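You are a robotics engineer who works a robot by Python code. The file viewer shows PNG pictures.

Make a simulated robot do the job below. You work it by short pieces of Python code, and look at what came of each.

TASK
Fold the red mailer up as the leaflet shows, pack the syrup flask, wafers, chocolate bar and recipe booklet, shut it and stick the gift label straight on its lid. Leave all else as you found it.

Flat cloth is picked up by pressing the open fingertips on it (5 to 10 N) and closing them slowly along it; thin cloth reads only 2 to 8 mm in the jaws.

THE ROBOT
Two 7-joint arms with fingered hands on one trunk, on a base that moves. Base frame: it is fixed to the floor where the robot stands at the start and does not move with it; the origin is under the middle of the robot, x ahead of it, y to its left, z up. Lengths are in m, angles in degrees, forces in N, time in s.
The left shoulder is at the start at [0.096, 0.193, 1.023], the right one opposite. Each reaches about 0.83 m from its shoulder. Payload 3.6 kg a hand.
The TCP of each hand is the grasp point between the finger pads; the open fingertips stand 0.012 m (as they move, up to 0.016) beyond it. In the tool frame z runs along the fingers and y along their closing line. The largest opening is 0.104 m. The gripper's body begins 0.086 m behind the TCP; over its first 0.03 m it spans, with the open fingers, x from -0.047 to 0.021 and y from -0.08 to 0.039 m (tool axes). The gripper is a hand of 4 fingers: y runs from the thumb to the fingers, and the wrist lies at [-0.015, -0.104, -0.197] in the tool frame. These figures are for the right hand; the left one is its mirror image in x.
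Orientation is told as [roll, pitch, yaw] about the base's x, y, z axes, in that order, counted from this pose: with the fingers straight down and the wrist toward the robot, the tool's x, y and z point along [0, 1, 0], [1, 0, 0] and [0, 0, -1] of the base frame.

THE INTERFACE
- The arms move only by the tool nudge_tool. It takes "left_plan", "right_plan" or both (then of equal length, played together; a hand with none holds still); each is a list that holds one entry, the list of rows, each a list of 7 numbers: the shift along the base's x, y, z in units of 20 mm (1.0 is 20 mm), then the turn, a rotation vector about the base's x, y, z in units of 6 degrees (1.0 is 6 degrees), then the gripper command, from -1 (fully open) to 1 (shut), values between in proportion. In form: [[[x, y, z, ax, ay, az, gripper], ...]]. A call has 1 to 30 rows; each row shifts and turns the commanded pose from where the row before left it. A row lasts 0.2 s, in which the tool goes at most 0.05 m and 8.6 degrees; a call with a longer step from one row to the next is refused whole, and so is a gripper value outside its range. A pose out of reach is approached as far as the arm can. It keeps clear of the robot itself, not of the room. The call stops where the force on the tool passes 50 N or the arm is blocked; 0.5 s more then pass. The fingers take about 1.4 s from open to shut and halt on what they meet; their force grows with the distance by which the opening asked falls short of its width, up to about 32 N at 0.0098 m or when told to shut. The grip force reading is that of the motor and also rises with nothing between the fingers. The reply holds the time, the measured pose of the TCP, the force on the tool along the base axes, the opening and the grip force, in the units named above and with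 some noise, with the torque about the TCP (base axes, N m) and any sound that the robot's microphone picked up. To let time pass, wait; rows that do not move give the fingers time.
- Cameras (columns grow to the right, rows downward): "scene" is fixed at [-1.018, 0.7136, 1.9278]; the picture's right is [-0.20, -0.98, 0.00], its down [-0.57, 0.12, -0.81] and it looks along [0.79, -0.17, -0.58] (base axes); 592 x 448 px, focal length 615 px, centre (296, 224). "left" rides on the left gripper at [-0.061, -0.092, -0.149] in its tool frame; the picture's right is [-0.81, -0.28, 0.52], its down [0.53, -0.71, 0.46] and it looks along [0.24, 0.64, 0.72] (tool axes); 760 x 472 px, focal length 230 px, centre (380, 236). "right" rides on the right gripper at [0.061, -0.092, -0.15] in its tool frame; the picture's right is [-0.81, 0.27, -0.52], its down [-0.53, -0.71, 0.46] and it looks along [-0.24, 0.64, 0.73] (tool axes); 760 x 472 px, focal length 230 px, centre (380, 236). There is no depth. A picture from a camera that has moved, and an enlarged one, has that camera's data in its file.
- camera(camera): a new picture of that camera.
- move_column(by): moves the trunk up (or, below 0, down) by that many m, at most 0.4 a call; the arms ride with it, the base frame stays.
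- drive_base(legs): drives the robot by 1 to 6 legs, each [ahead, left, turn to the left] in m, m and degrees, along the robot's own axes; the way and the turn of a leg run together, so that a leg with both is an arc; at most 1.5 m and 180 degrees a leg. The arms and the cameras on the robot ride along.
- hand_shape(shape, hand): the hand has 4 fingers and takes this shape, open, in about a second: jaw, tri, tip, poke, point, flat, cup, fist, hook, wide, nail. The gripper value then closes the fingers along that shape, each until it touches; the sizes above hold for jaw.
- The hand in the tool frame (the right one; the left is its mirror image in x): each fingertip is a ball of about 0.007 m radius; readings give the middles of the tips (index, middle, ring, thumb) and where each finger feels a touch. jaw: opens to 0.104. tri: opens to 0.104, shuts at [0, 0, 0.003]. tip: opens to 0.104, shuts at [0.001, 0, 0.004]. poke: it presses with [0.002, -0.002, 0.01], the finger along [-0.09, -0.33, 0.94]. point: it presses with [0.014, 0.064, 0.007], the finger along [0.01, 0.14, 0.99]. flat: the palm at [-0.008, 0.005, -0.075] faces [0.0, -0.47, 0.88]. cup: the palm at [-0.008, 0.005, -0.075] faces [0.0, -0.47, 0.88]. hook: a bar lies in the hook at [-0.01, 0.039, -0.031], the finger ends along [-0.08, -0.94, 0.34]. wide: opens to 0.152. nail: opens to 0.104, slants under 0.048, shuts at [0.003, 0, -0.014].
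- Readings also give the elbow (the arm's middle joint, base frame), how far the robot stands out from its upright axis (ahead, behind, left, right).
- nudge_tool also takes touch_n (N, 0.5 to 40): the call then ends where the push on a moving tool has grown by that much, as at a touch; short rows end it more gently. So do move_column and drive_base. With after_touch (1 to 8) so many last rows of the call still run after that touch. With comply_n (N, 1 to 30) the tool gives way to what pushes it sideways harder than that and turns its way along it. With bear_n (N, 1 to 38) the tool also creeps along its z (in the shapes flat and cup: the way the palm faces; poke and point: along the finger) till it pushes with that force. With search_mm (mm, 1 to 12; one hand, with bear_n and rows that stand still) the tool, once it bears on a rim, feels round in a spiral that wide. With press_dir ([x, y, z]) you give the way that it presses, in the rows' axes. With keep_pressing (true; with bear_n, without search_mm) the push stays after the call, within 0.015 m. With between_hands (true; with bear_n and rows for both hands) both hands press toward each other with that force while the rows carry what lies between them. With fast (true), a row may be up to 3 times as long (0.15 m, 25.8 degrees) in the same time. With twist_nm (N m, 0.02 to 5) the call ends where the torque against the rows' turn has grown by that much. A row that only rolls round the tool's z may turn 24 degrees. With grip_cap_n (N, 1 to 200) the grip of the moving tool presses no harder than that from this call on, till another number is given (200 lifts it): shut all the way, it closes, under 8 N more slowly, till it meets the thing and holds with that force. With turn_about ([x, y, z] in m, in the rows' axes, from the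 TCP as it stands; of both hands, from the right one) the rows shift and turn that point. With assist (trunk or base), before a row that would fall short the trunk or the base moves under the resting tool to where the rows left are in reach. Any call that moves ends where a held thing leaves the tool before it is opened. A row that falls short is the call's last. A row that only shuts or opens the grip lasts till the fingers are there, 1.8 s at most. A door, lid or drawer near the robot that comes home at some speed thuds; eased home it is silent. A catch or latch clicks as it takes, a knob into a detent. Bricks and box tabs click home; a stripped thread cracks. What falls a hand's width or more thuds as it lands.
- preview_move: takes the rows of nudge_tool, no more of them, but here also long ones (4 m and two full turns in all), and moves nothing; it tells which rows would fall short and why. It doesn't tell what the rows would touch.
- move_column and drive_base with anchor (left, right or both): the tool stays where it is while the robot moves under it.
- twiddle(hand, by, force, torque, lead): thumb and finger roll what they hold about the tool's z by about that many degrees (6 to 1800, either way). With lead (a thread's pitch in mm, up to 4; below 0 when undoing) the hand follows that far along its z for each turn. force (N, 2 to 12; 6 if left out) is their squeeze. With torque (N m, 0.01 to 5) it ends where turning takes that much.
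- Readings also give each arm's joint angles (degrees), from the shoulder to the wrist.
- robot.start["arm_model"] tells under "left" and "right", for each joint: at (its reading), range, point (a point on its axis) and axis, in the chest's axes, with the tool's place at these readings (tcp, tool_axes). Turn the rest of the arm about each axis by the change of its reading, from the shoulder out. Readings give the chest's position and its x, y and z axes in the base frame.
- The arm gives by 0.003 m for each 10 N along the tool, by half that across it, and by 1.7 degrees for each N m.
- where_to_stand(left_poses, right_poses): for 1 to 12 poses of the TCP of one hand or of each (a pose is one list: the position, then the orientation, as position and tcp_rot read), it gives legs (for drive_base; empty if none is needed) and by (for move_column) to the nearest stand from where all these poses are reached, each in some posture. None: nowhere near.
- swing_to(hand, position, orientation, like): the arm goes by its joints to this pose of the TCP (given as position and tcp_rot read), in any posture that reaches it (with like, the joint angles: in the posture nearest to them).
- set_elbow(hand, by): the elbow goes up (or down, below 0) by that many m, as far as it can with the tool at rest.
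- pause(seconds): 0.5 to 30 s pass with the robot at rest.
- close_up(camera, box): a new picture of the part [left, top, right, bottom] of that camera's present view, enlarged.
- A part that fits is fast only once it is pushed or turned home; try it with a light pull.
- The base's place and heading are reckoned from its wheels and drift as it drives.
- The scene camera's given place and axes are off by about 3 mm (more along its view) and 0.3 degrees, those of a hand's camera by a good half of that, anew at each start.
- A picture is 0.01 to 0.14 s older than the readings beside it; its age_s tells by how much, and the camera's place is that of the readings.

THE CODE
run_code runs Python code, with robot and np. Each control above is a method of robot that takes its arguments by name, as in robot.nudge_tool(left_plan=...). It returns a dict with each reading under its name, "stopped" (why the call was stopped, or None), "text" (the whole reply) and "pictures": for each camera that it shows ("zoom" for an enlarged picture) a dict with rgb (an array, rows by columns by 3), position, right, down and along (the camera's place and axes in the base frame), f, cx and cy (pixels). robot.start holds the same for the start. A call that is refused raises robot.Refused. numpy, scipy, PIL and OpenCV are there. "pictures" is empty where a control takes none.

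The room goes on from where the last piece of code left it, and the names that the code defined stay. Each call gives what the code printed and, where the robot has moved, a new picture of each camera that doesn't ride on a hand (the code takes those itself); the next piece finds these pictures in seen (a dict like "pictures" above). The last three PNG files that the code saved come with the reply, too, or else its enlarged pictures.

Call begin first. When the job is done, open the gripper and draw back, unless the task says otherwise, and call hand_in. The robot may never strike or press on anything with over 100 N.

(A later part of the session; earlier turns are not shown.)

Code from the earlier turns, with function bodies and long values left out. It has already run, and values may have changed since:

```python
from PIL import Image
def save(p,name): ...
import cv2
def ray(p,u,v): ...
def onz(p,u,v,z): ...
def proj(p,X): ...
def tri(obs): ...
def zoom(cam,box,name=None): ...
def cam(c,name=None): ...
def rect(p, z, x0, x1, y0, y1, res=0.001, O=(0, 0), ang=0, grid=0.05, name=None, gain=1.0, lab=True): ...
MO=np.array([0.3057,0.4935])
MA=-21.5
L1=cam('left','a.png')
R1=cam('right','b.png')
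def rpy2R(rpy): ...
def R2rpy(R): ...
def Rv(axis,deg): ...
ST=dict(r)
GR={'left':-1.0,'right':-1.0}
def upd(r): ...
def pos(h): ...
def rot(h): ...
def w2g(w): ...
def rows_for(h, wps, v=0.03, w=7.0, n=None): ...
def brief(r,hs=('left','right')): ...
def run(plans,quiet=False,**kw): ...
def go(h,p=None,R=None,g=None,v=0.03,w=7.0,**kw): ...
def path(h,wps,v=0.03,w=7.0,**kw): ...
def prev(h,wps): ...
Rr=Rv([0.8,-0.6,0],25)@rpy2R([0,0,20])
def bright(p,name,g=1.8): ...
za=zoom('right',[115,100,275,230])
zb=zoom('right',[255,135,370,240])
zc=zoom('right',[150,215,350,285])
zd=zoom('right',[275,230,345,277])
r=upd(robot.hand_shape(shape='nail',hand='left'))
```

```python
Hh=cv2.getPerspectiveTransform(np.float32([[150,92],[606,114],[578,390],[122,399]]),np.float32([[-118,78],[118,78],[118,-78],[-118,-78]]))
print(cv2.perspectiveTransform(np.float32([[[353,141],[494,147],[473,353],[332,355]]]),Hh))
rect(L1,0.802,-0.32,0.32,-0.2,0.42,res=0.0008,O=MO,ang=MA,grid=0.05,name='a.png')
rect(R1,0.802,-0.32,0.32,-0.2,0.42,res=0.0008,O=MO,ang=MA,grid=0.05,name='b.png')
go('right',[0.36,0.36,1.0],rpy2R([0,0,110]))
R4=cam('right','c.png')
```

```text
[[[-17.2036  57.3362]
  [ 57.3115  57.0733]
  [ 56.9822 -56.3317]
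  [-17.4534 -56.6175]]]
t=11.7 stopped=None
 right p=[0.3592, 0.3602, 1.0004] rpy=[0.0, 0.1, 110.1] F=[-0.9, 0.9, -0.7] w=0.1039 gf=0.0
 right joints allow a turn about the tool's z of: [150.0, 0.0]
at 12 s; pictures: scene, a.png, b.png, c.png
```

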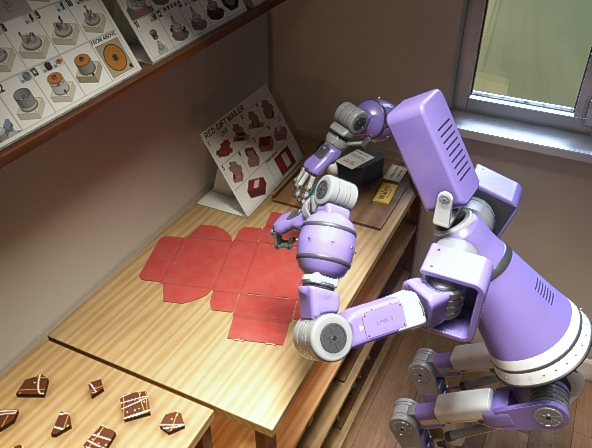

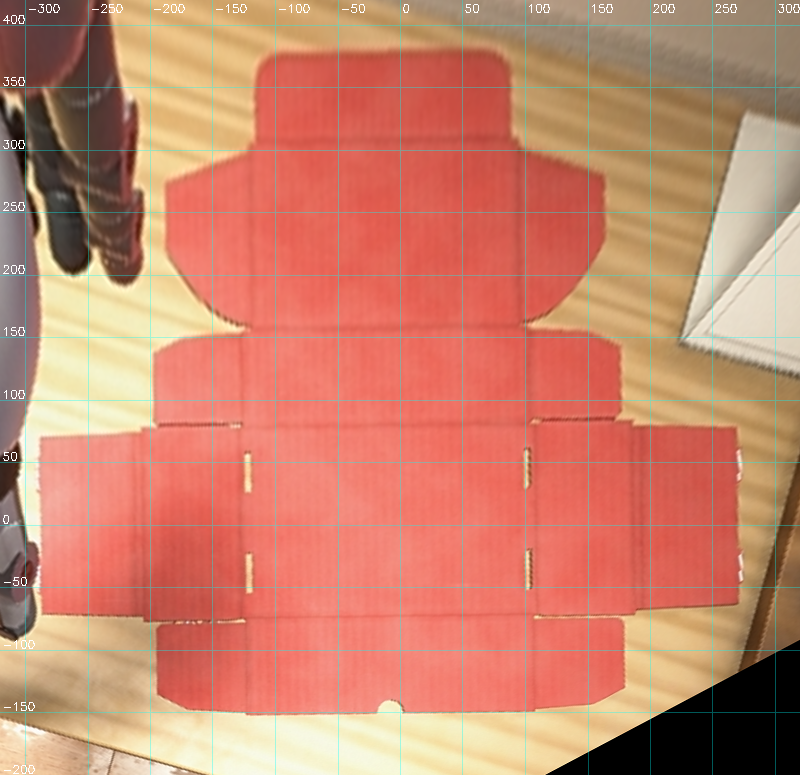

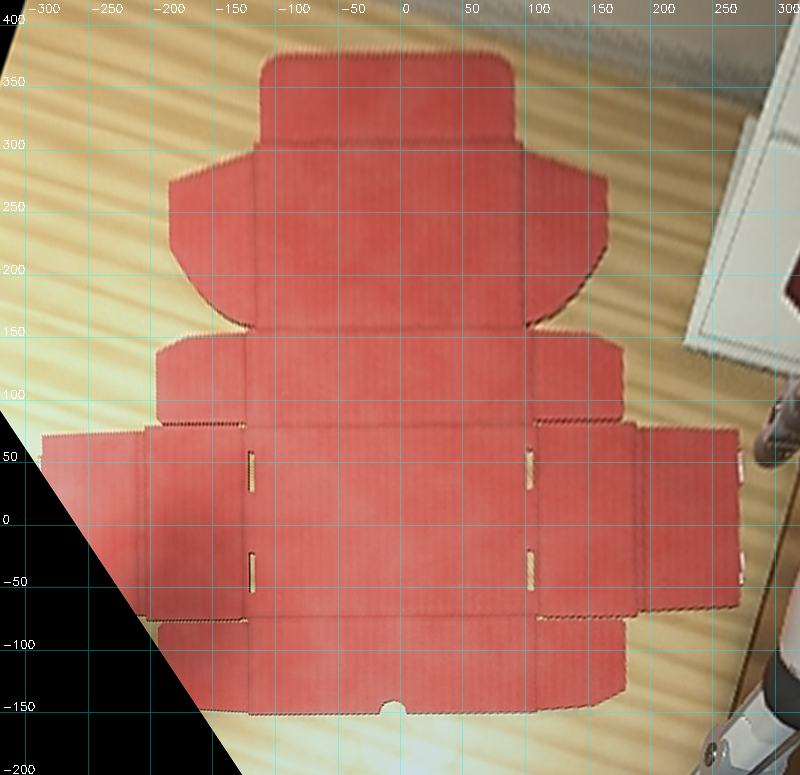

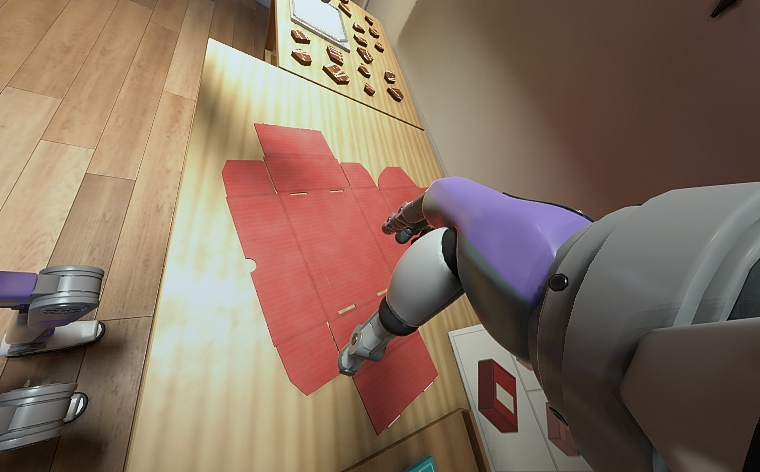

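```python
def Rz(d): return Rv([0,0,1],d)
TZ=0.80
def m2b(p):
    p=np.asarray(p,float);q=Rz(MA)@p;return q+np.array([MO[0],MO[1],TZ])
def b2m(P): return Rz(-MA)@(np.asarray(P,float)-np.array([MO[0],MO[1],TZ]))
def shiftM(da,db,dang):
    global MO,MA
    MO=m2b([da,db,0])[:2];MA+=dang
def Rm(yaw=0,pitch=0,roll=0):
    # yaw 0: fingers (tool y) toward +b ; pitch>0: tool z tips toward +y(tool), i.e. wrist lower/back ; roll>0: tool z tips toward +x(tool)
    R=rpy2R([0,0,MA+90+yaw])
    return R@Rv([1,0,0],-pitch)@Rv([0,1,0],roll)
def tips(h):
    return np.array([b2m(pos(h)+rot(h)@np.array(t)) for t in ST[h+'_fingertips']])
def showm(h): print(h,'M pos',b2m(pos(h)),'tips\n',tips(h))
shiftM(-0.009,0.0035,0.75)
SC_ROT=0.8;SC_T=None
w_old=np.array([0.3057,0.4935,0]);SC_T=np.array([MO[0],MO[1],0])-Rz(0.75)@w_old;SC_ROT=0.75
def fix(p):
    q=dict(p);Rr=Rz(SC_ROT)
    q['position']=Rr@np.array(p['position'])+SC_T
    for k in('right','down','along'): q[k]=Rr@np.array(p[k])
    return q
print(MO,MA,SC_T)
upd(robot.hand_shape(shape='jaw',hand='left'));GR['left']=-1
upd(robot.hand_shape(shape='nail',hand='right'));GR['right']=-1
prev('left',[(m2b([-0.05,0.02,0.08]),Rm(-60),None),(m2b([-0.05,0.02,0.01]),Rm(-60),None)])
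prev('right',[(m2b([0.05,-0.14,0.08]),Rm(0),None),(m2b([0.05,-0.14,0.0]),Rm(0),None),(m2b([0.05,-0.05,0.07]),Rm(0),None)])
```

```text
[0.2986 0.5001] -20.75 [-0.0006  0.0026  0.    ]
every row is in reach
left fingertips at the last pose, as now bent (base frame): [[0.318, 0.54, 0.806], [0.315, 0.557, 0.805], [0.314, 0.573, 0.809], [0.201, 0.527, 0.807]]
every row is in reach
right fingertips at the last pose, as now bent (base frame): [[0.348, 0.489, 0.866], [0.335, 0.431, 0.912], [0.349, 0.421, 0.92], [0.307, 0.382, 0.867]]
at 14 s; pictures: scene
```

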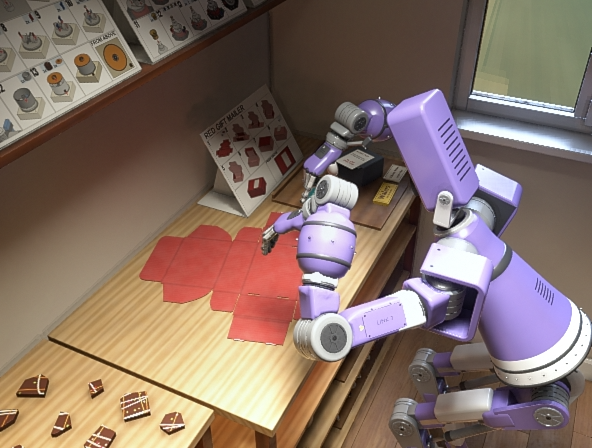

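```python
go('right',m2b([0.07,-0.14,0.06]),Rm(0),g=w2g(0.04))
go('left',m2b([-0.06,0.02,0.06]),Rm(-60),g=w2g(0.05))
showm('left');showm('right')
L2=cam('left','a.png');R5=cam('right','b.png')
uv=proj(L2,pos('right'));print(uv)
```

```text
t=17.2 stopped=None
 right p=[0.3152, 0.3444, 0.8594] rpy=[0.0, 0.0, 69.1] F=[0.0, -0.6, -0.7] w=0.041 gf=0.1
 right joints allow a turn about the tool's z of: [300.0, -50.0]
t=20.1 stopped=None
 left p=[0.248, 0.5384, 0.8601] rpy=[0.4, -0.3, 9.4] F=[-0.1, -0.8, 0.1] w=0.0502 gf=0.1
 left joints allow a turn about the tool's z of: [110.0, -190.0]
left M pos [-0.0609  0.0179  0.0601] tips
 [[-0.0305  0.029   0.056 ]
 [-0.0381  0.044   0.0558]
 [-0.046   0.0579  0.0601]
 [-0.089   0.0014  0.0569]]
right M pos [ 0.0706 -0.1394  0.0596] tips
 [[ 0.0696 -0.1123  0.0729]
 [ 0.0795 -0.1423  0.1063]
 [ 0.0962 -0.1456  0.114 ]
 [ 0.0695 -0.1672  0.0742]]
[611.3845  90.1861]
at 20 s; pictures: scene, a.png, b.png
```

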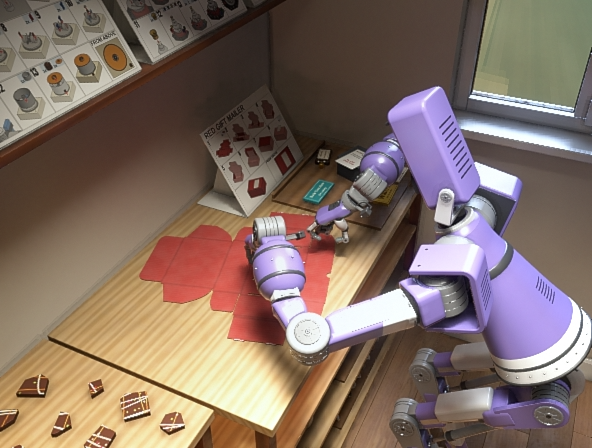

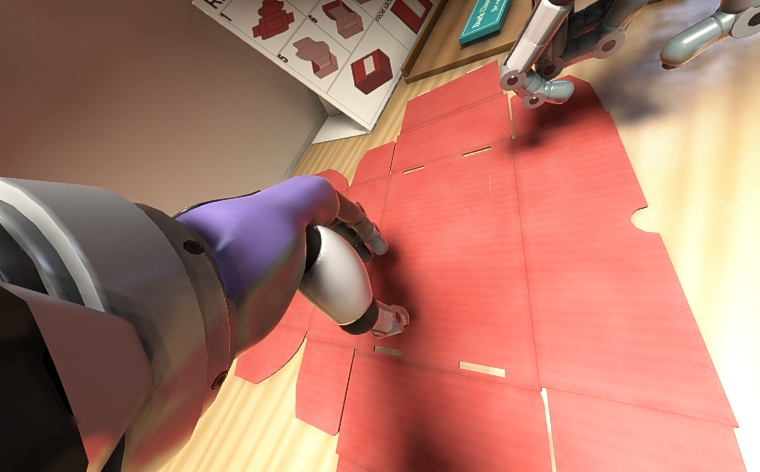

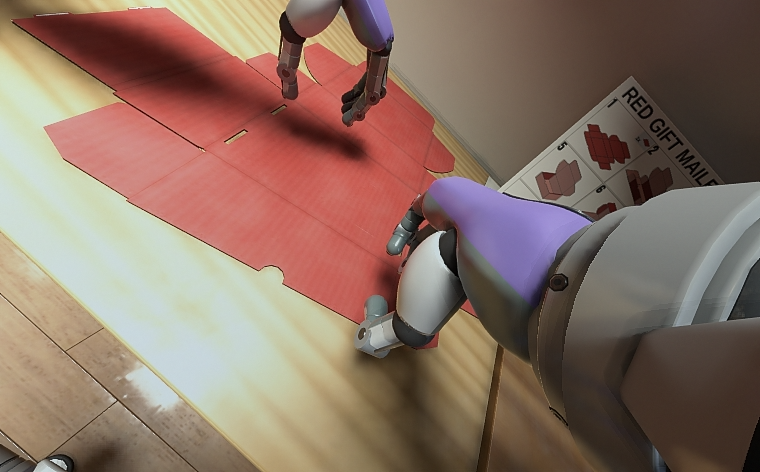

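```python
def rectP(p,O,ex,ey,x0,x1,y0,y1,res=0.0002,grid=0.01,name=None,gain=1.0,marks=None):
    W=int(round((x1-x0)/res));H=int(round((y1-y0)/res))
    a=x0+(np.arange(W)+.5)*res;b=y1-(np.arange(H)+.5)*res
    A,B=np.meshgrid(a,b)
    X=np.asarray(O)+A[...,None]*np.asarray(ex)+B[...,None]*np.asarray(ey)
    uv=proj(p,X).astype(np.float32)-0.5
    dep=(X-np.array(p['position']))@np.array(p['along']);uv[dep<0.01]=-100
    im=cv2.remap(np.asarray(p['rgb']).astype(np.uint8),uv[...,0],uv[...,1],cv2.INTER_CUBIC)
    im=np.clip(im*gain,0,255).astype(np.uint8);ov=im.copy()
    gx=np.arange(np.ceil(x0/grid-1e-6),np.floor(x1/grid+1e-6)+1)*grid;gy=np.arange(np.ceil(y0/grid-1e-6),np.floor(y1/grid+1e-6)+1)*grid
    for g in gx: u=int(round((g-x0)/res));cv2.line(ov,(u,0),(u,H),(0,255,255),1)
    for g in gy: v=int(round((y1-g)/res));cv2.line(ov,(0,v),(W,v),(0,255,255),1)
    im=cv2.addWeighted(ov,0.35,im,0.65,0)
    for g in gx: u=int(round((g-x0)/res));cv2.putText(im,'%d'%round(g*1000),(u+2,12),0,0.38,(255,255,255),1)
    for g in gy: v=int(round((y1-g)/res));cv2.putText(im,'%d'%round(g*1000),(2,v-2),0,0.38,(255,255,255),1)
    if name: Image.fromarray(im).save(name)
    return im
zg=zoom('left',[490,0,760,150],'a.png')
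Rr=rot('right')
rectP(zg,pos('right')+Rr[:,0]*0.002,Rr[:,1],-Rr[:,2],-0.08,0.08,-0.02,0.08,name='b.png')
zh=zoom('scene',[295,195,370,255],'c.png')
print(ST['right_fingertips'])
```

```text
[[0.001, 0.027, -0.0133], [-0.0088, -0.003, -0.0467], [-0.0255, -0.0064, -0.0544], [0.0012, -0.0279, -0.0146]]
at 20 s; pictures: a.png, b.png, c.png
```

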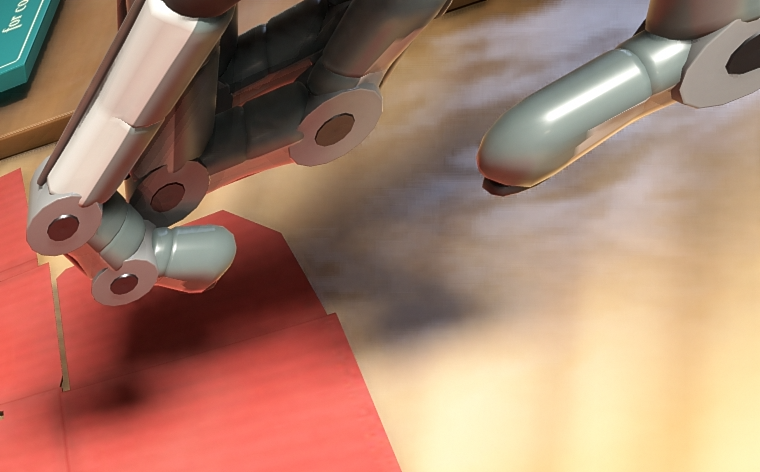

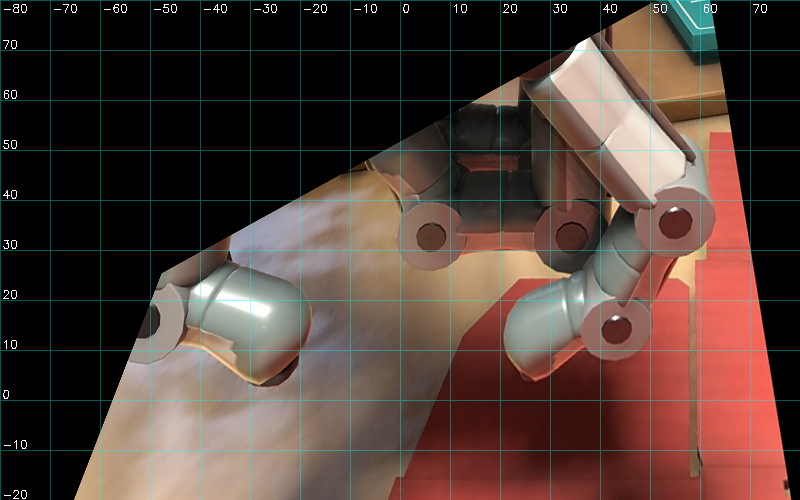

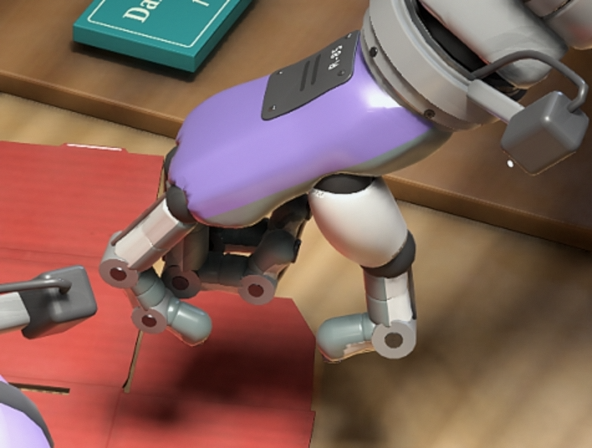

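```python
def still(h,n=3,**kw): return run({h:[[0,0,0,0,0,0,GR[h]] for _ in range(n)]},**kw)
def touch(h,d,n=2.0,step=0.002,**kw):
    d=np.asarray(d,float);k=min(30,max(1,int(np.ceil(np.linalg.norm(d)/step))))
    return run({h:[[*map(float,d/k/0.02),0,0,0,GR[h]] for _ in range(k)]},touch_n=n,**kw)
def vM(v): return Rz(MA)@np.asarray(v,float)
go('left',m2b([-0.06,0.02,0.022]))
r=touch('left',[0,0,-0.02],2.0);print(r['text']);showm('left')
r=still('left',5,bear_n=8,keep_pressing=True);showm('left')
# right: tilt so that the thumb is lower
go('right',m2b([0.07,-0.145,0.015]),Rm(0,8))
r=touch('right',[0,0,-0.025],2.0);showm('right')
L3=cam('left','a.png');R6=cam('right','b.png')
```

```text
t=21.0 stopped=None
 left p=[0.2501, 0.5406, 0.8203] rpy=[0.4, -0.2, 9.5] F=[0.5, 0.0, 0.7] w=0.0502 gf=0.0
 left joints allow a turn about the tool's z of: [110.0, -180.0]
t=22.6 stopped=stopped in row 6 (left hand): the force on the tool changed by as much as was asked; the commanded pose now lies on the row's line, as far along as the tool got
 left p=[0.2508, 0.541, 0.8152] rpy=[0.1, -0.1, 9.2] F=[-0.4, 0.6, 0.3] w=0.05 gf=0.1
 left_touch: [[-0.0103, 0.0345, 0.0117], -, -, -] | left joints allow a turn about the tool's z of: [120.0, -180.0] | stopped in row 6 (left hand): the force on the tool changed by as much as was asked; the commanded pose now lies on the row's line, as far along as the tool got
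time: 22.6
left_position: [0.2508, 0.541, 0.8152]
left_tcp_rot: [0.1, -0.1, 9.2]
left_wrist_force: [-0.4, 0.6, 0.3]
left_torque: [0.0, 0.0, 0.0]
left_grip_width: 0.05
left_gripper_force: 0.1
left_shape: jaw
left_fingertips: [[-0.0057, 0.0318, 0.0042], [0.0111, 0.0328, 0.0045], [0.0271, 0.033, 0.0004], [-0.0002, -0.0326, 0.003]]
left_touch: [[-0.0103, 0.0345, 0.0117], -, -, -]
left_joint angles: [102.9, 44.4, -58.3, 101.5, 72.1, -69.9, 5.4]
left_elbow: [-0.1305, 0.4908, 0.9338]
right_position: [0.3153, 0.3446, 0.8596]
right_tcp_rot: [0.0, 0.1, 69.3]
right_wrist_force: [0.3, -0.3, -0.4]
right_torque: [0.03, 0.01, 0.03]
right_grip_width: 0.0409
right_gripper_force: 0.1
right_shape: nail
right_fingertips: [[0.001, 0.027, -0.0133], [-0.0088, -0.003, -0.0467], [-0.0255, -0.0064, -0.0544], [0.0012, -0.0279, -0.0146]]
right_joint angles: [136.9, 43.0, -92.1, 133.8, -117.6, 80.0, -100.7]
right_elbow: [0.5103, 0.0529, 1.0638]
left joints allow a turn about the tool's z of: [120.0, -180.0]
trunk travel left (down, up): [-0.246, 0.29]
robot x, y, heading: [0.0002, 0.0008, 54.3]
stands out: [0.655, 0.292, 0.47, 0.446]
chest position: [0.0468, 0.0654, 1.0316]
chest axes: [[0.4669, 0.6487, -0.6009], [-0.8116, 0.5842, 0.0], [0.351, 0.4877, 0.7993]]
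stopped in row 6 (left hand): the force on the tool changed by as much as was asked; the commanded pose now lies on the row's line, as far along as the tool got
left M pos [-0.0592  0.0214  0.0152] tips
 [[-0.0288  0.0323  0.011 ]
 [-0.0363  0.0474  0.0108]
 [-0.0442  0.0613  0.0149]
 [-0.0874  0.0049  0.0121]]
t=24.1 stopped=None
 left p=[0.2508, 0.5412, 0.815] rpy=[0.1, -0.4, 9.4] F=[1.0, 1.2, 8.0] w=0.0501 gf=0.1
 left_touch: [-, -, -, [-0.0039, -0.0371, 0.0122]] | left joints allow a turn about the tool's z of: [120.0, -180.0]
left M pos [-0.0593  0.0215  0.015 ] tips
 [[-0.0289  0.0326  0.011 ]
 [-0.0368  0.0471  0.0111]
 [-0.0444  0.0615  0.0149]
 [-0.0874  0.005   0.0118]]
t=24.9 stopped=None
 right p=[0.3137, 0.339, 0.8145] rpy=[0.1, -8.0, 69.3] F=[-0.2, -0.1, -0.3] w=0.0409 gf=0.1
 left_touch: [-, -, -, [-0.005, -0.0377, 0.0116]] | right joints allow a turn about the tool's z of: [290.0, -50.0]
t=27.8 stopped=stopped in row 12 (right hand): the force on the tool changed by as much as was asked; the commanded pose now lies on the row's line, as far along as the tool got
 right p=[0.3118, 0.3394, 0.7961] rpy=[0.2, -7.9, 69.5] F=[0.3, -0.3, 0.5] w=0.0409 gf=0.1
 left_touch: [[-0.0106, 0.0341, 0.0114], [0.0075, 0.0309, 0.0114], -, [-0.0035, -0.0372, 0.0117]] | right joints allow a turn about the tool's z of: [290.0, -50.0] | stopped in row 12 (right hand): the force on the tool changed by as much as was asked; the commanded pose now lies on the row's line, as far along as the tool got
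right M pos [ 0.0693 -0.1456 -0.0039] tips
 [[ 0.0682 -0.1206  0.013 ]
 [ 0.0783 -0.1549  0.0419]
 [ 0.095  -0.1593  0.049 ]
 [ 0.0673 -0.1751  0.0074]]
at 28 s; pictures: scene, a.png, b.png
```

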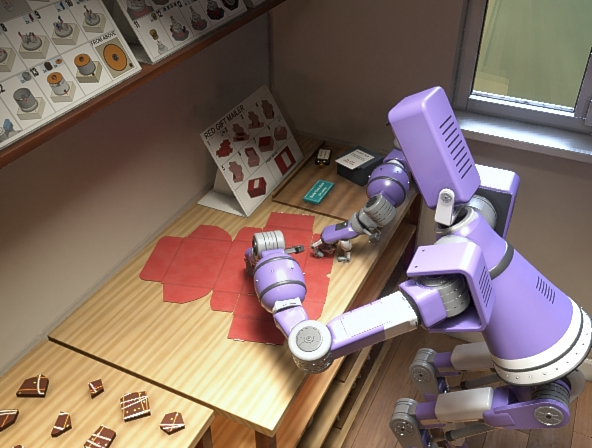

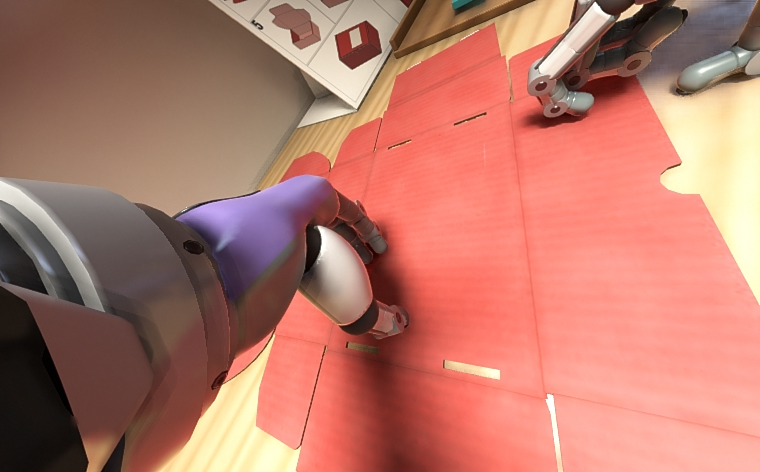

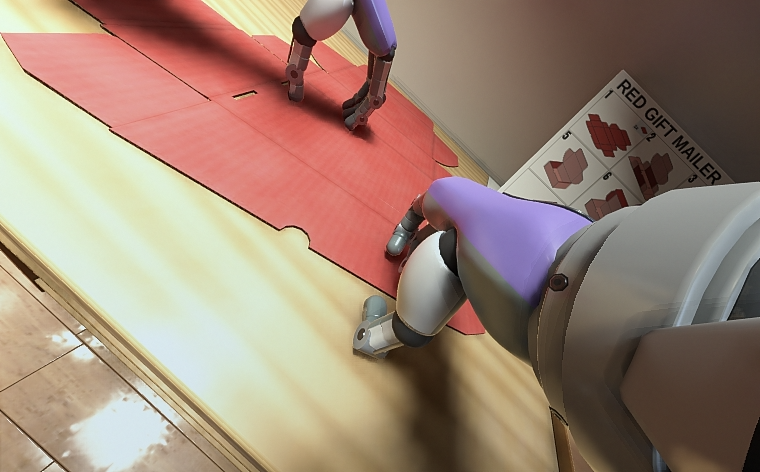

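```python
zg=zoom('left',[640,20,760,120],'a.png')
zh=zoom('scene',[305,225,365,275],'b.png')
zi=zoom('right',[320,260,440,370],'c.png')
```

```text
at 28 s; pictures: a.png, b.png, c.png
```

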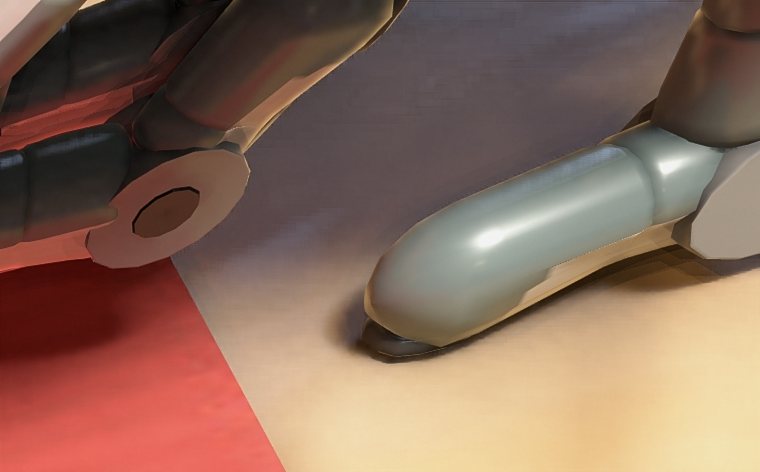

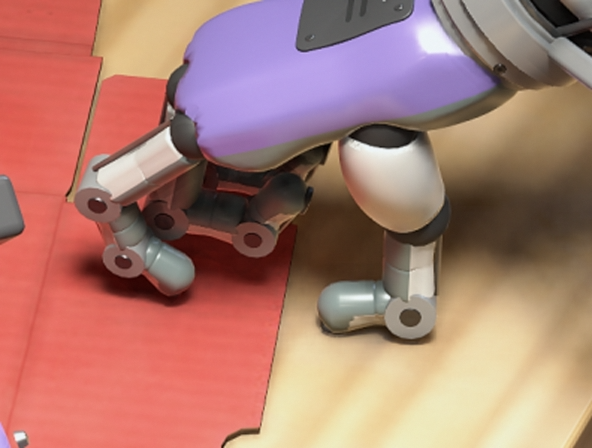

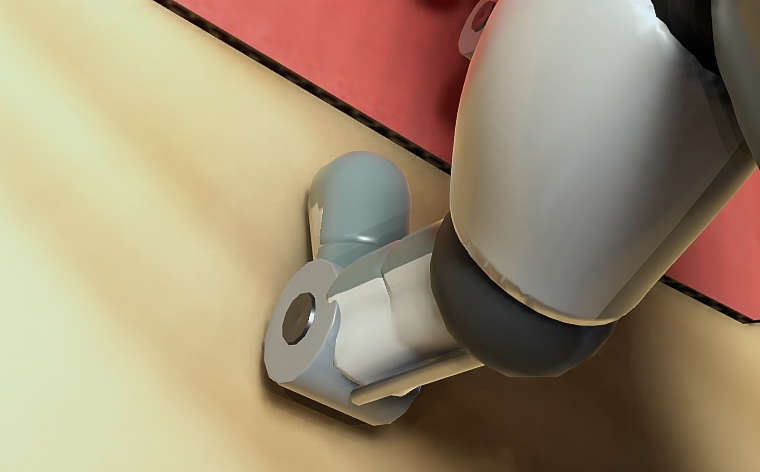

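```python
def rowsM(h,d,k,rv=(0,0,0),g=None):
    d=vM(d);rv=vM(rv);g=GR[h] if g is None else g
    return [[*map(float,d/k/0.02),*map(float,rv/k/6),g] for _ in range(k)]
r=run({'right':rowsM('right',[0,0.012,0],6)},bear_n=1.5,press_dir=[0,0,-1]);showm('right')
zg=zoom('left',[620,20,760,120],'a.png')
r=run({'right':rowsM('right',[0,0.004,0],4)+rowsM('right',[0,0,0],2)},bear_n=1.5,press_dir=[0,0,-1]);showm('right')
zg=zoom('left',[620,20,760,120],'b.png')
zh=zoom('scene',[305,225,365,275],'c.png')
```

```text
t=29.5 stopped=None
 right p=[0.3171, 0.35, 0.7958] rpy=[0.1, -7.7, 69.3] F=[-0.1, -1.3, 2.0] w=0.0409 gf=0.1
 left_touch: [-, -, -, [-0.0048, -0.0369, 0.0114]] | right_touch: [-, -, -, [-0.0025, -0.0313, -0.008]] | right joints allow a turn about the tool's z of: [300.0, -50.0]
right M pos [ 0.0705 -0.1338 -0.0042] tips
 [[ 0.0695 -0.1088  0.0126]
 [ 0.0793 -0.143   0.0417]
 [ 0.0961 -0.1474  0.0488]
 [ 0.0696 -0.1638  0.0071]]
t=30.8 stopped=None
 right p=[0.3184, 0.3516, 0.797] rpy=[0.1, -7.7, 69.4] F=[-1.3, -2.7, -0.3] w=0.0407 gf=0.0
 left_touch: [-, [0.0068, 0.0311, 0.0118], -, [-0.003, -0.037, 0.0117]] | right_touch: [-, -, -, [-0.0019, -0.0246, -0.0057]] | right joints allow a turn about the tool's z of: [300.0, -50.0]
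right M pos [ 0.0711 -0.1318 -0.003 ] tips
 [[ 0.0701 -0.1068  0.0138]
 [ 0.08   -0.141   0.0429]
 [ 0.0967 -0.1454  0.05  ]
 [ 0.0711 -0.1615  0.0067]]
at 31 s; pictures: scene, a.png, b.png, c.png
```

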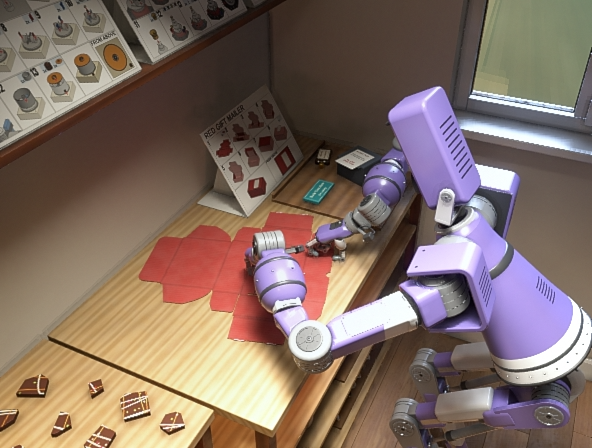

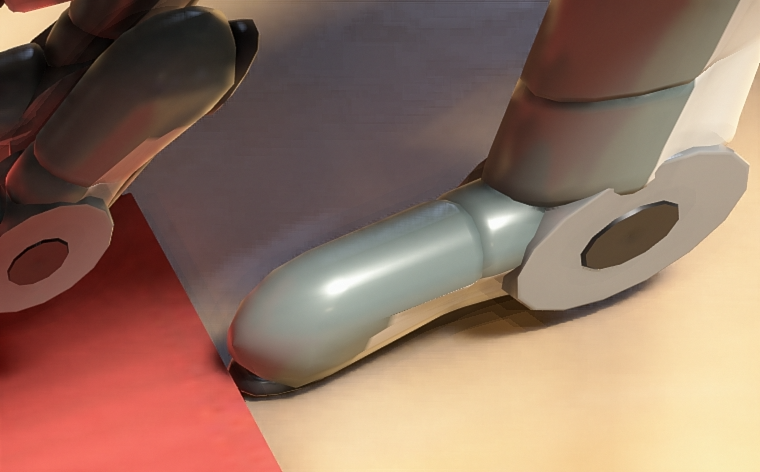

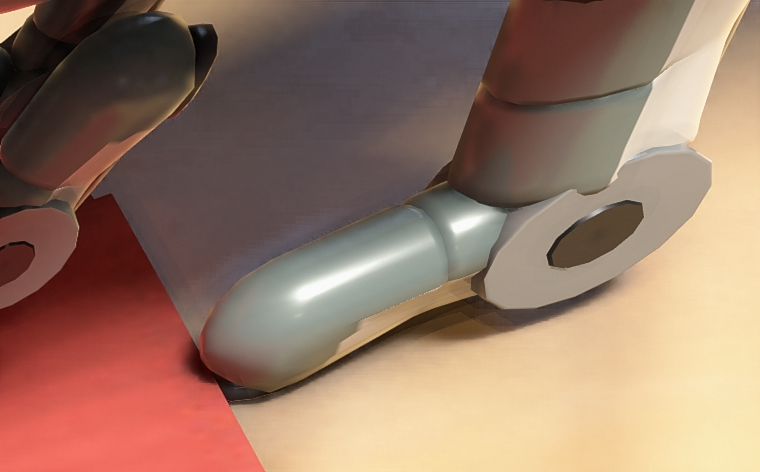

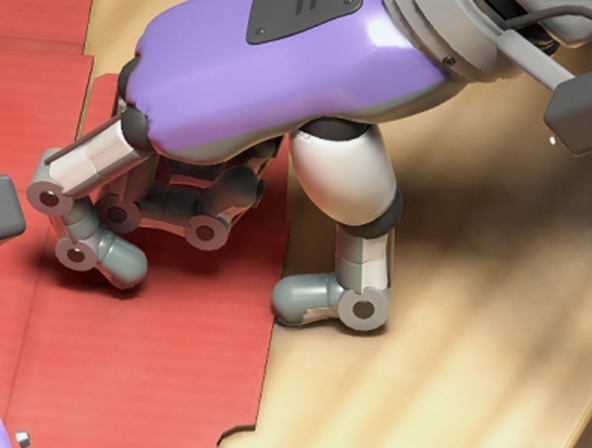

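```python
def arc_rows(h,rad,a0,a1,inward,k,extra=0,g=None):
    # contact point goes on an arc; inward = unit vector (M frame) from the edge toward the crease
    rows=[];inward=np.array(inward,float)
    an=np.radians(np.linspace(a0,a1,k+1))
    for i in range(k):
        d=inward*(rad*(np.cos(an[i])-np.cos(an[i+1]))+extra/k)+np.array([0,0,rad*(np.sin(an[i+1])-np.sin(an[i]))])
        rows+=rowsM(h,d,1,g=g)
    return rows
r=run({'right':arc_rows('right',0.0785,0,15,[0,1,0],8,0.0005)+rowsM('right',[0,0,0],3)});showm('right')
zg=zoom('left',[560,0,760,140],'a.png')
zh=zoom('scene',[290,215,365,280],'b.png')
R6=cam('right','c.png')
```

```text
t=33.3 stopped=None
 right p=[0.3196, 0.3578, 0.817] rpy=[0.1, -7.9, 69.4] F=[0.5, -0.1, -0.5] w=0.0406 gf=0.0
 left_touch: [[-0.0101, 0.033, 0.012], [0.0068, 0.0309, 0.0121], -, [-0.0046, -0.0373, 0.0123]] | right joints allow a turn about the tool's z of: [300.0, -50.0]
right M pos [ 0.07   -0.1256  0.017 ] tips
 [[ 0.069  -0.1007  0.0339]
 [ 0.0789 -0.135   0.0628]
 [ 0.0957 -0.1393  0.07  ]
 [ 0.0684 -0.1558  0.0278]]
at 33 s; pictures: scene, a.png, b.png, c.png
```

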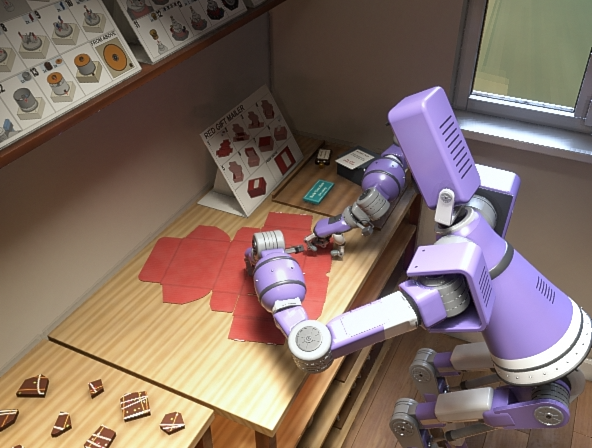

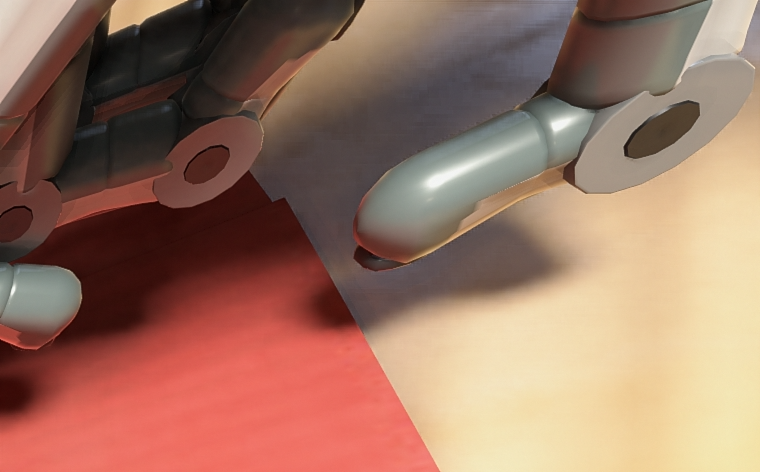

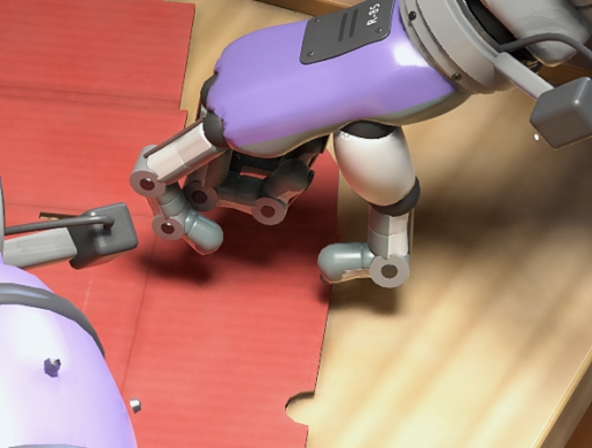

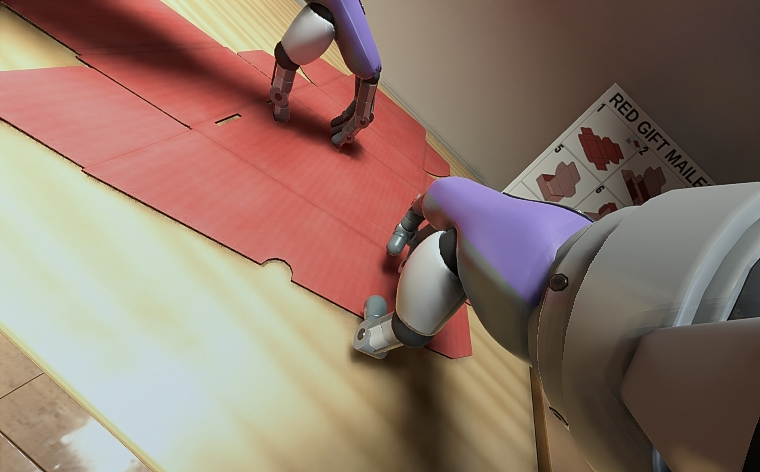

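```python
def strip(ims,name,cols=2):
    ims=[np.asarray(i['rgb'] if isinstance(i,dict) else i).astype(np.uint8) for i in ims]
    H=max(i.shape[0] for i in ims);W=max(i.shape[1] for i in ims)
    rows_=int(np.ceil(len(ims)/cols));out=np.zeros((H*rows_,W*cols,3),np.uint8)
    for k,i in enumerate(ims): out[(k//cols)*H:(k//cols)*H+i.shape[0],(k%cols)*W:(k%cols)*W+i.shape[1]]=i
    Image.fromarray(out).save(name)
def zat(c,P,half=40,name=None,isM=True):
    p=cam(c);pp=fix(p) if c=='scene' else p
    u,v=proj(pp,m2b(P) if isM else P);H,W=np.asarray(p['rgb']).shape[:2]
    hw=half*W/H
    u=np.clip(u,hw,W-hw);v=np.clip(v,half,H-half)
    z=zoom(c,[u-hw,v-half,u+hw,v+half],name)
    return fix(z) if c=='scene' else z
go('right',m2b([0.07,-0.139,0.015]),Rm(0,6))
go('right',m2b([0.07,-0.139,0.0]))
r=still('right',4,bear_n=3,press_dir=[0,0,-1]);showm('right')
ims=[zat('left',[0.07,-0.157,0.003],30)]
for i in range(3):
    r=run({'right':rowsM('right',[0,0.004,0],3)+rowsM('right',[0,0,0],2)},bear_n=3,press_dir=[0,0,-1]);print(tips('right')[3],ST['right_fingertips'][3])
    ims.append(zat('left',[0.07,-0.157,0.003],30))
strip(ims,'a.png')
```

```text
t=34.0 stopped=None
 right p=[0.3142, 0.3442, 0.8154] rpy=[-0.3, -6.3, 69.3] F=[-0.7, 0.8, -0.5] w=0.0406 gf=0.1
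 left_touch: [[-0.0094, 0.0335, 0.0114], [0.007, 0.0314, 0.0125], -, [-0.0036, -0.0368, 0.0112]] | right joints allow a turn about the tool's z of: [290.0, -50.0]
t=34.5 stopped=None
 right p=[0.3145, 0.3451, 0.8003] rpy=[-0.3, -6.2, 69.3] F=[0.3, 0.1, 0.9] w=0.0406 gf=0.0
 left_touch: [[-0.0104, 0.033, 0.0124], [0.0068, 0.0306, 0.0115], -, [-0.0045, -0.0377, 0.0119]] | right joints allow a turn about the tool's z of: [290.0, -50.0]
t=35.8 stopped=None
 right p=[0.3146, 0.3463, 0.796] rpy=[-0.3, -6.2, 69.3] F=[-0.4, 0.2, 1.7] w=0.0406 gf=0.0
 left_touch: [[-0.0089, 0.0353, 0.0118], [0.0066, 0.031, 0.0118], -, [-0.0032, -0.0366, 0.0108]] | right_touch: [-, -, -, [-0.0033, -0.0299, -0.0076]] | right joints allow a turn about the tool's z of: [290.0, -50.0]
right M pos [ 0.0694 -0.1381 -0.004 ] tips
 [[ 0.0683 -0.1127  0.0121]
 [ 0.078  -0.1461  0.0421]
 [ 0.0947 -0.1503  0.0495]
 [ 0.0677 -0.1679  0.0076]]
t=37.3 stopped=None
 right p=[0.3161, 0.3503, 0.7975] rpy=[0.0, -6.1, 69.1] F=[-1.7, -0.6, 4.1] w=0.0406 gf=0.2
 left_touch: [[-0.0096, 0.0342, 0.0122], -, -, [-0.0044, -0.0372, 0.0124]] | right_touch: [-, -, -, [-0.0031, -0.0302, -0.0071]] | right joints allow a turn about the tool's z of: [300.0, -50.0]
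[ 0.0679 -0.1631  0.0089] [0.0014, -0.0279, -0.0144]
t=38.5 stopped=None
 right p=[0.318, 0.3524, 0.7953] rpy=[-0.1, -6.2, 69.2] F=[1.2, -1.0, 2.3] w=0.0404 gf=0.1
 left_touch: [[-0.0103, 0.0339, 0.012], -, -, [-0.0041, -0.0378, 0.0118]] | right_touch: [-, -, -, [-0.0021, -0.0296, -0.0073]] | right joints allow a turn about the tool's z of: [300.0, -50.0]
[ 0.0687 -0.1605  0.0072] [0.0017, -0.0278, -0.015]
t=40.0 stopped=None
 right p=[0.3188, 0.355, 0.795] rpy=[-0.2, -6.0, 69.3] F=[0.6, -4.4, 4.0] w=0.0408 gf=0.1
 left_touch: [[-0.0101, 0.0337, 0.0125], [0.007, 0.0316, 0.0127], -, [-0.0038, -0.0373, 0.0102]] | right_touch: [-, -, -, [-0.0003, -0.0284, -0.0078]] | right joints allow a turn about the tool's z of: [300.0, -50.0]
[ 0.0663 -0.1592  0.0063] [0.0039, -0.0294, -0.0145]
at 40 s; pictures: scene, a.png
```

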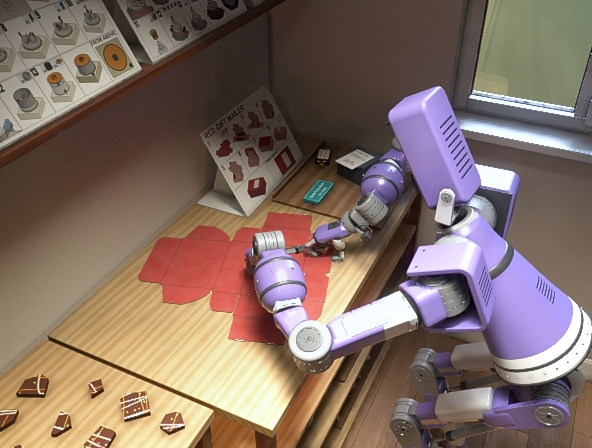

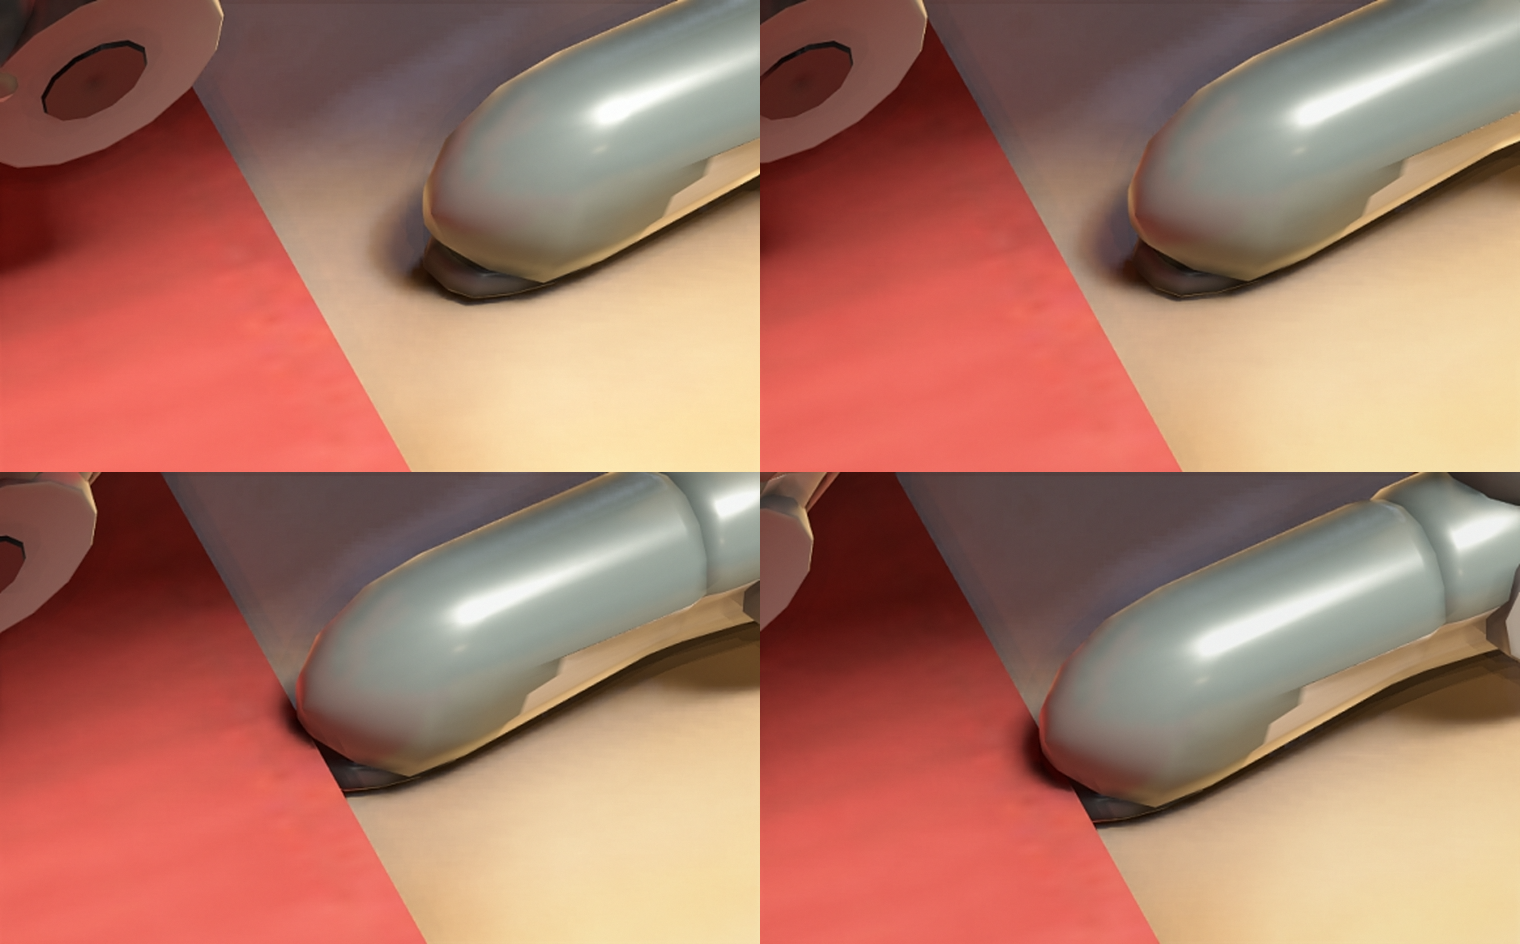

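```python
ims=[]
for i in range(4):
    r=run({'right':rowsM('right',[0,0,0.003],3)+rowsM('right',[0,0,0],2)},bear_n=4,press_dir=list(map(float,vM([0,1,0]))));print(tips('right')[3],ST['right_fingertips'][3])
    ims.append(zat('left',[0.07,-0.157,0.003],30))
    if b2m(pos('right'))[1]>-0.120: break
strip(ims,'a.png')
R6=cam('right','b.png')
```

```text
t=41.5 stopped=None
 right p=[0.3188, 0.3566, 0.7976] rpy=[-0.1, -6.2, 69.2] F=[-0.2, -1.5, -0.2] w=0.0391 gf=0.0
 left_touch: [[-0.0098, 0.0342, 0.0128], -, -, [-0.0041, -0.037, 0.012]] | right_touch: [-, -, -, [-0.0002, -0.022, -0.0073]] | right joints allow a turn about the tool's z of: [300.0, -50.0]
[ 0.0667 -0.1563  0.0095] [0.003, -0.0278, -0.015]
t=42.8 stopped=None
 right p=[0.3199, 0.3599, 0.8009] rpy=[-0.1, -6.2, 69.2] F=[0.0, -0.1, -0.2] w=0.0406 gf=0.1
 left_touch: [[-0.0101, 0.0338, 0.0124], -, -, [-0.0037, -0.0374, 0.0125]] | right joints allow a turn about the tool's z of: [300.0, -50.0]
[ 0.0665 -0.1528  0.0128] [0.003, -0.0278, -0.015]
t=44.3 stopped=None
 right p=[0.3222, 0.3653, 0.8041] rpy=[-0.1, -6.1, 69.2] F=[-0.4, -0.5, 0.0] w=0.0407 gf=0.1
 left_touch: [[-0.009, 0.0346, 0.012], -, -, [-0.0041, -0.0374, 0.0122]] | right joints allow a turn about the tool's z of: [300.0, -50.0]
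[ 0.0682 -0.1464  0.0165] [0.0016, -0.0273, -0.0154]
at 44 s; pictures: scene, a.png, b.png
```

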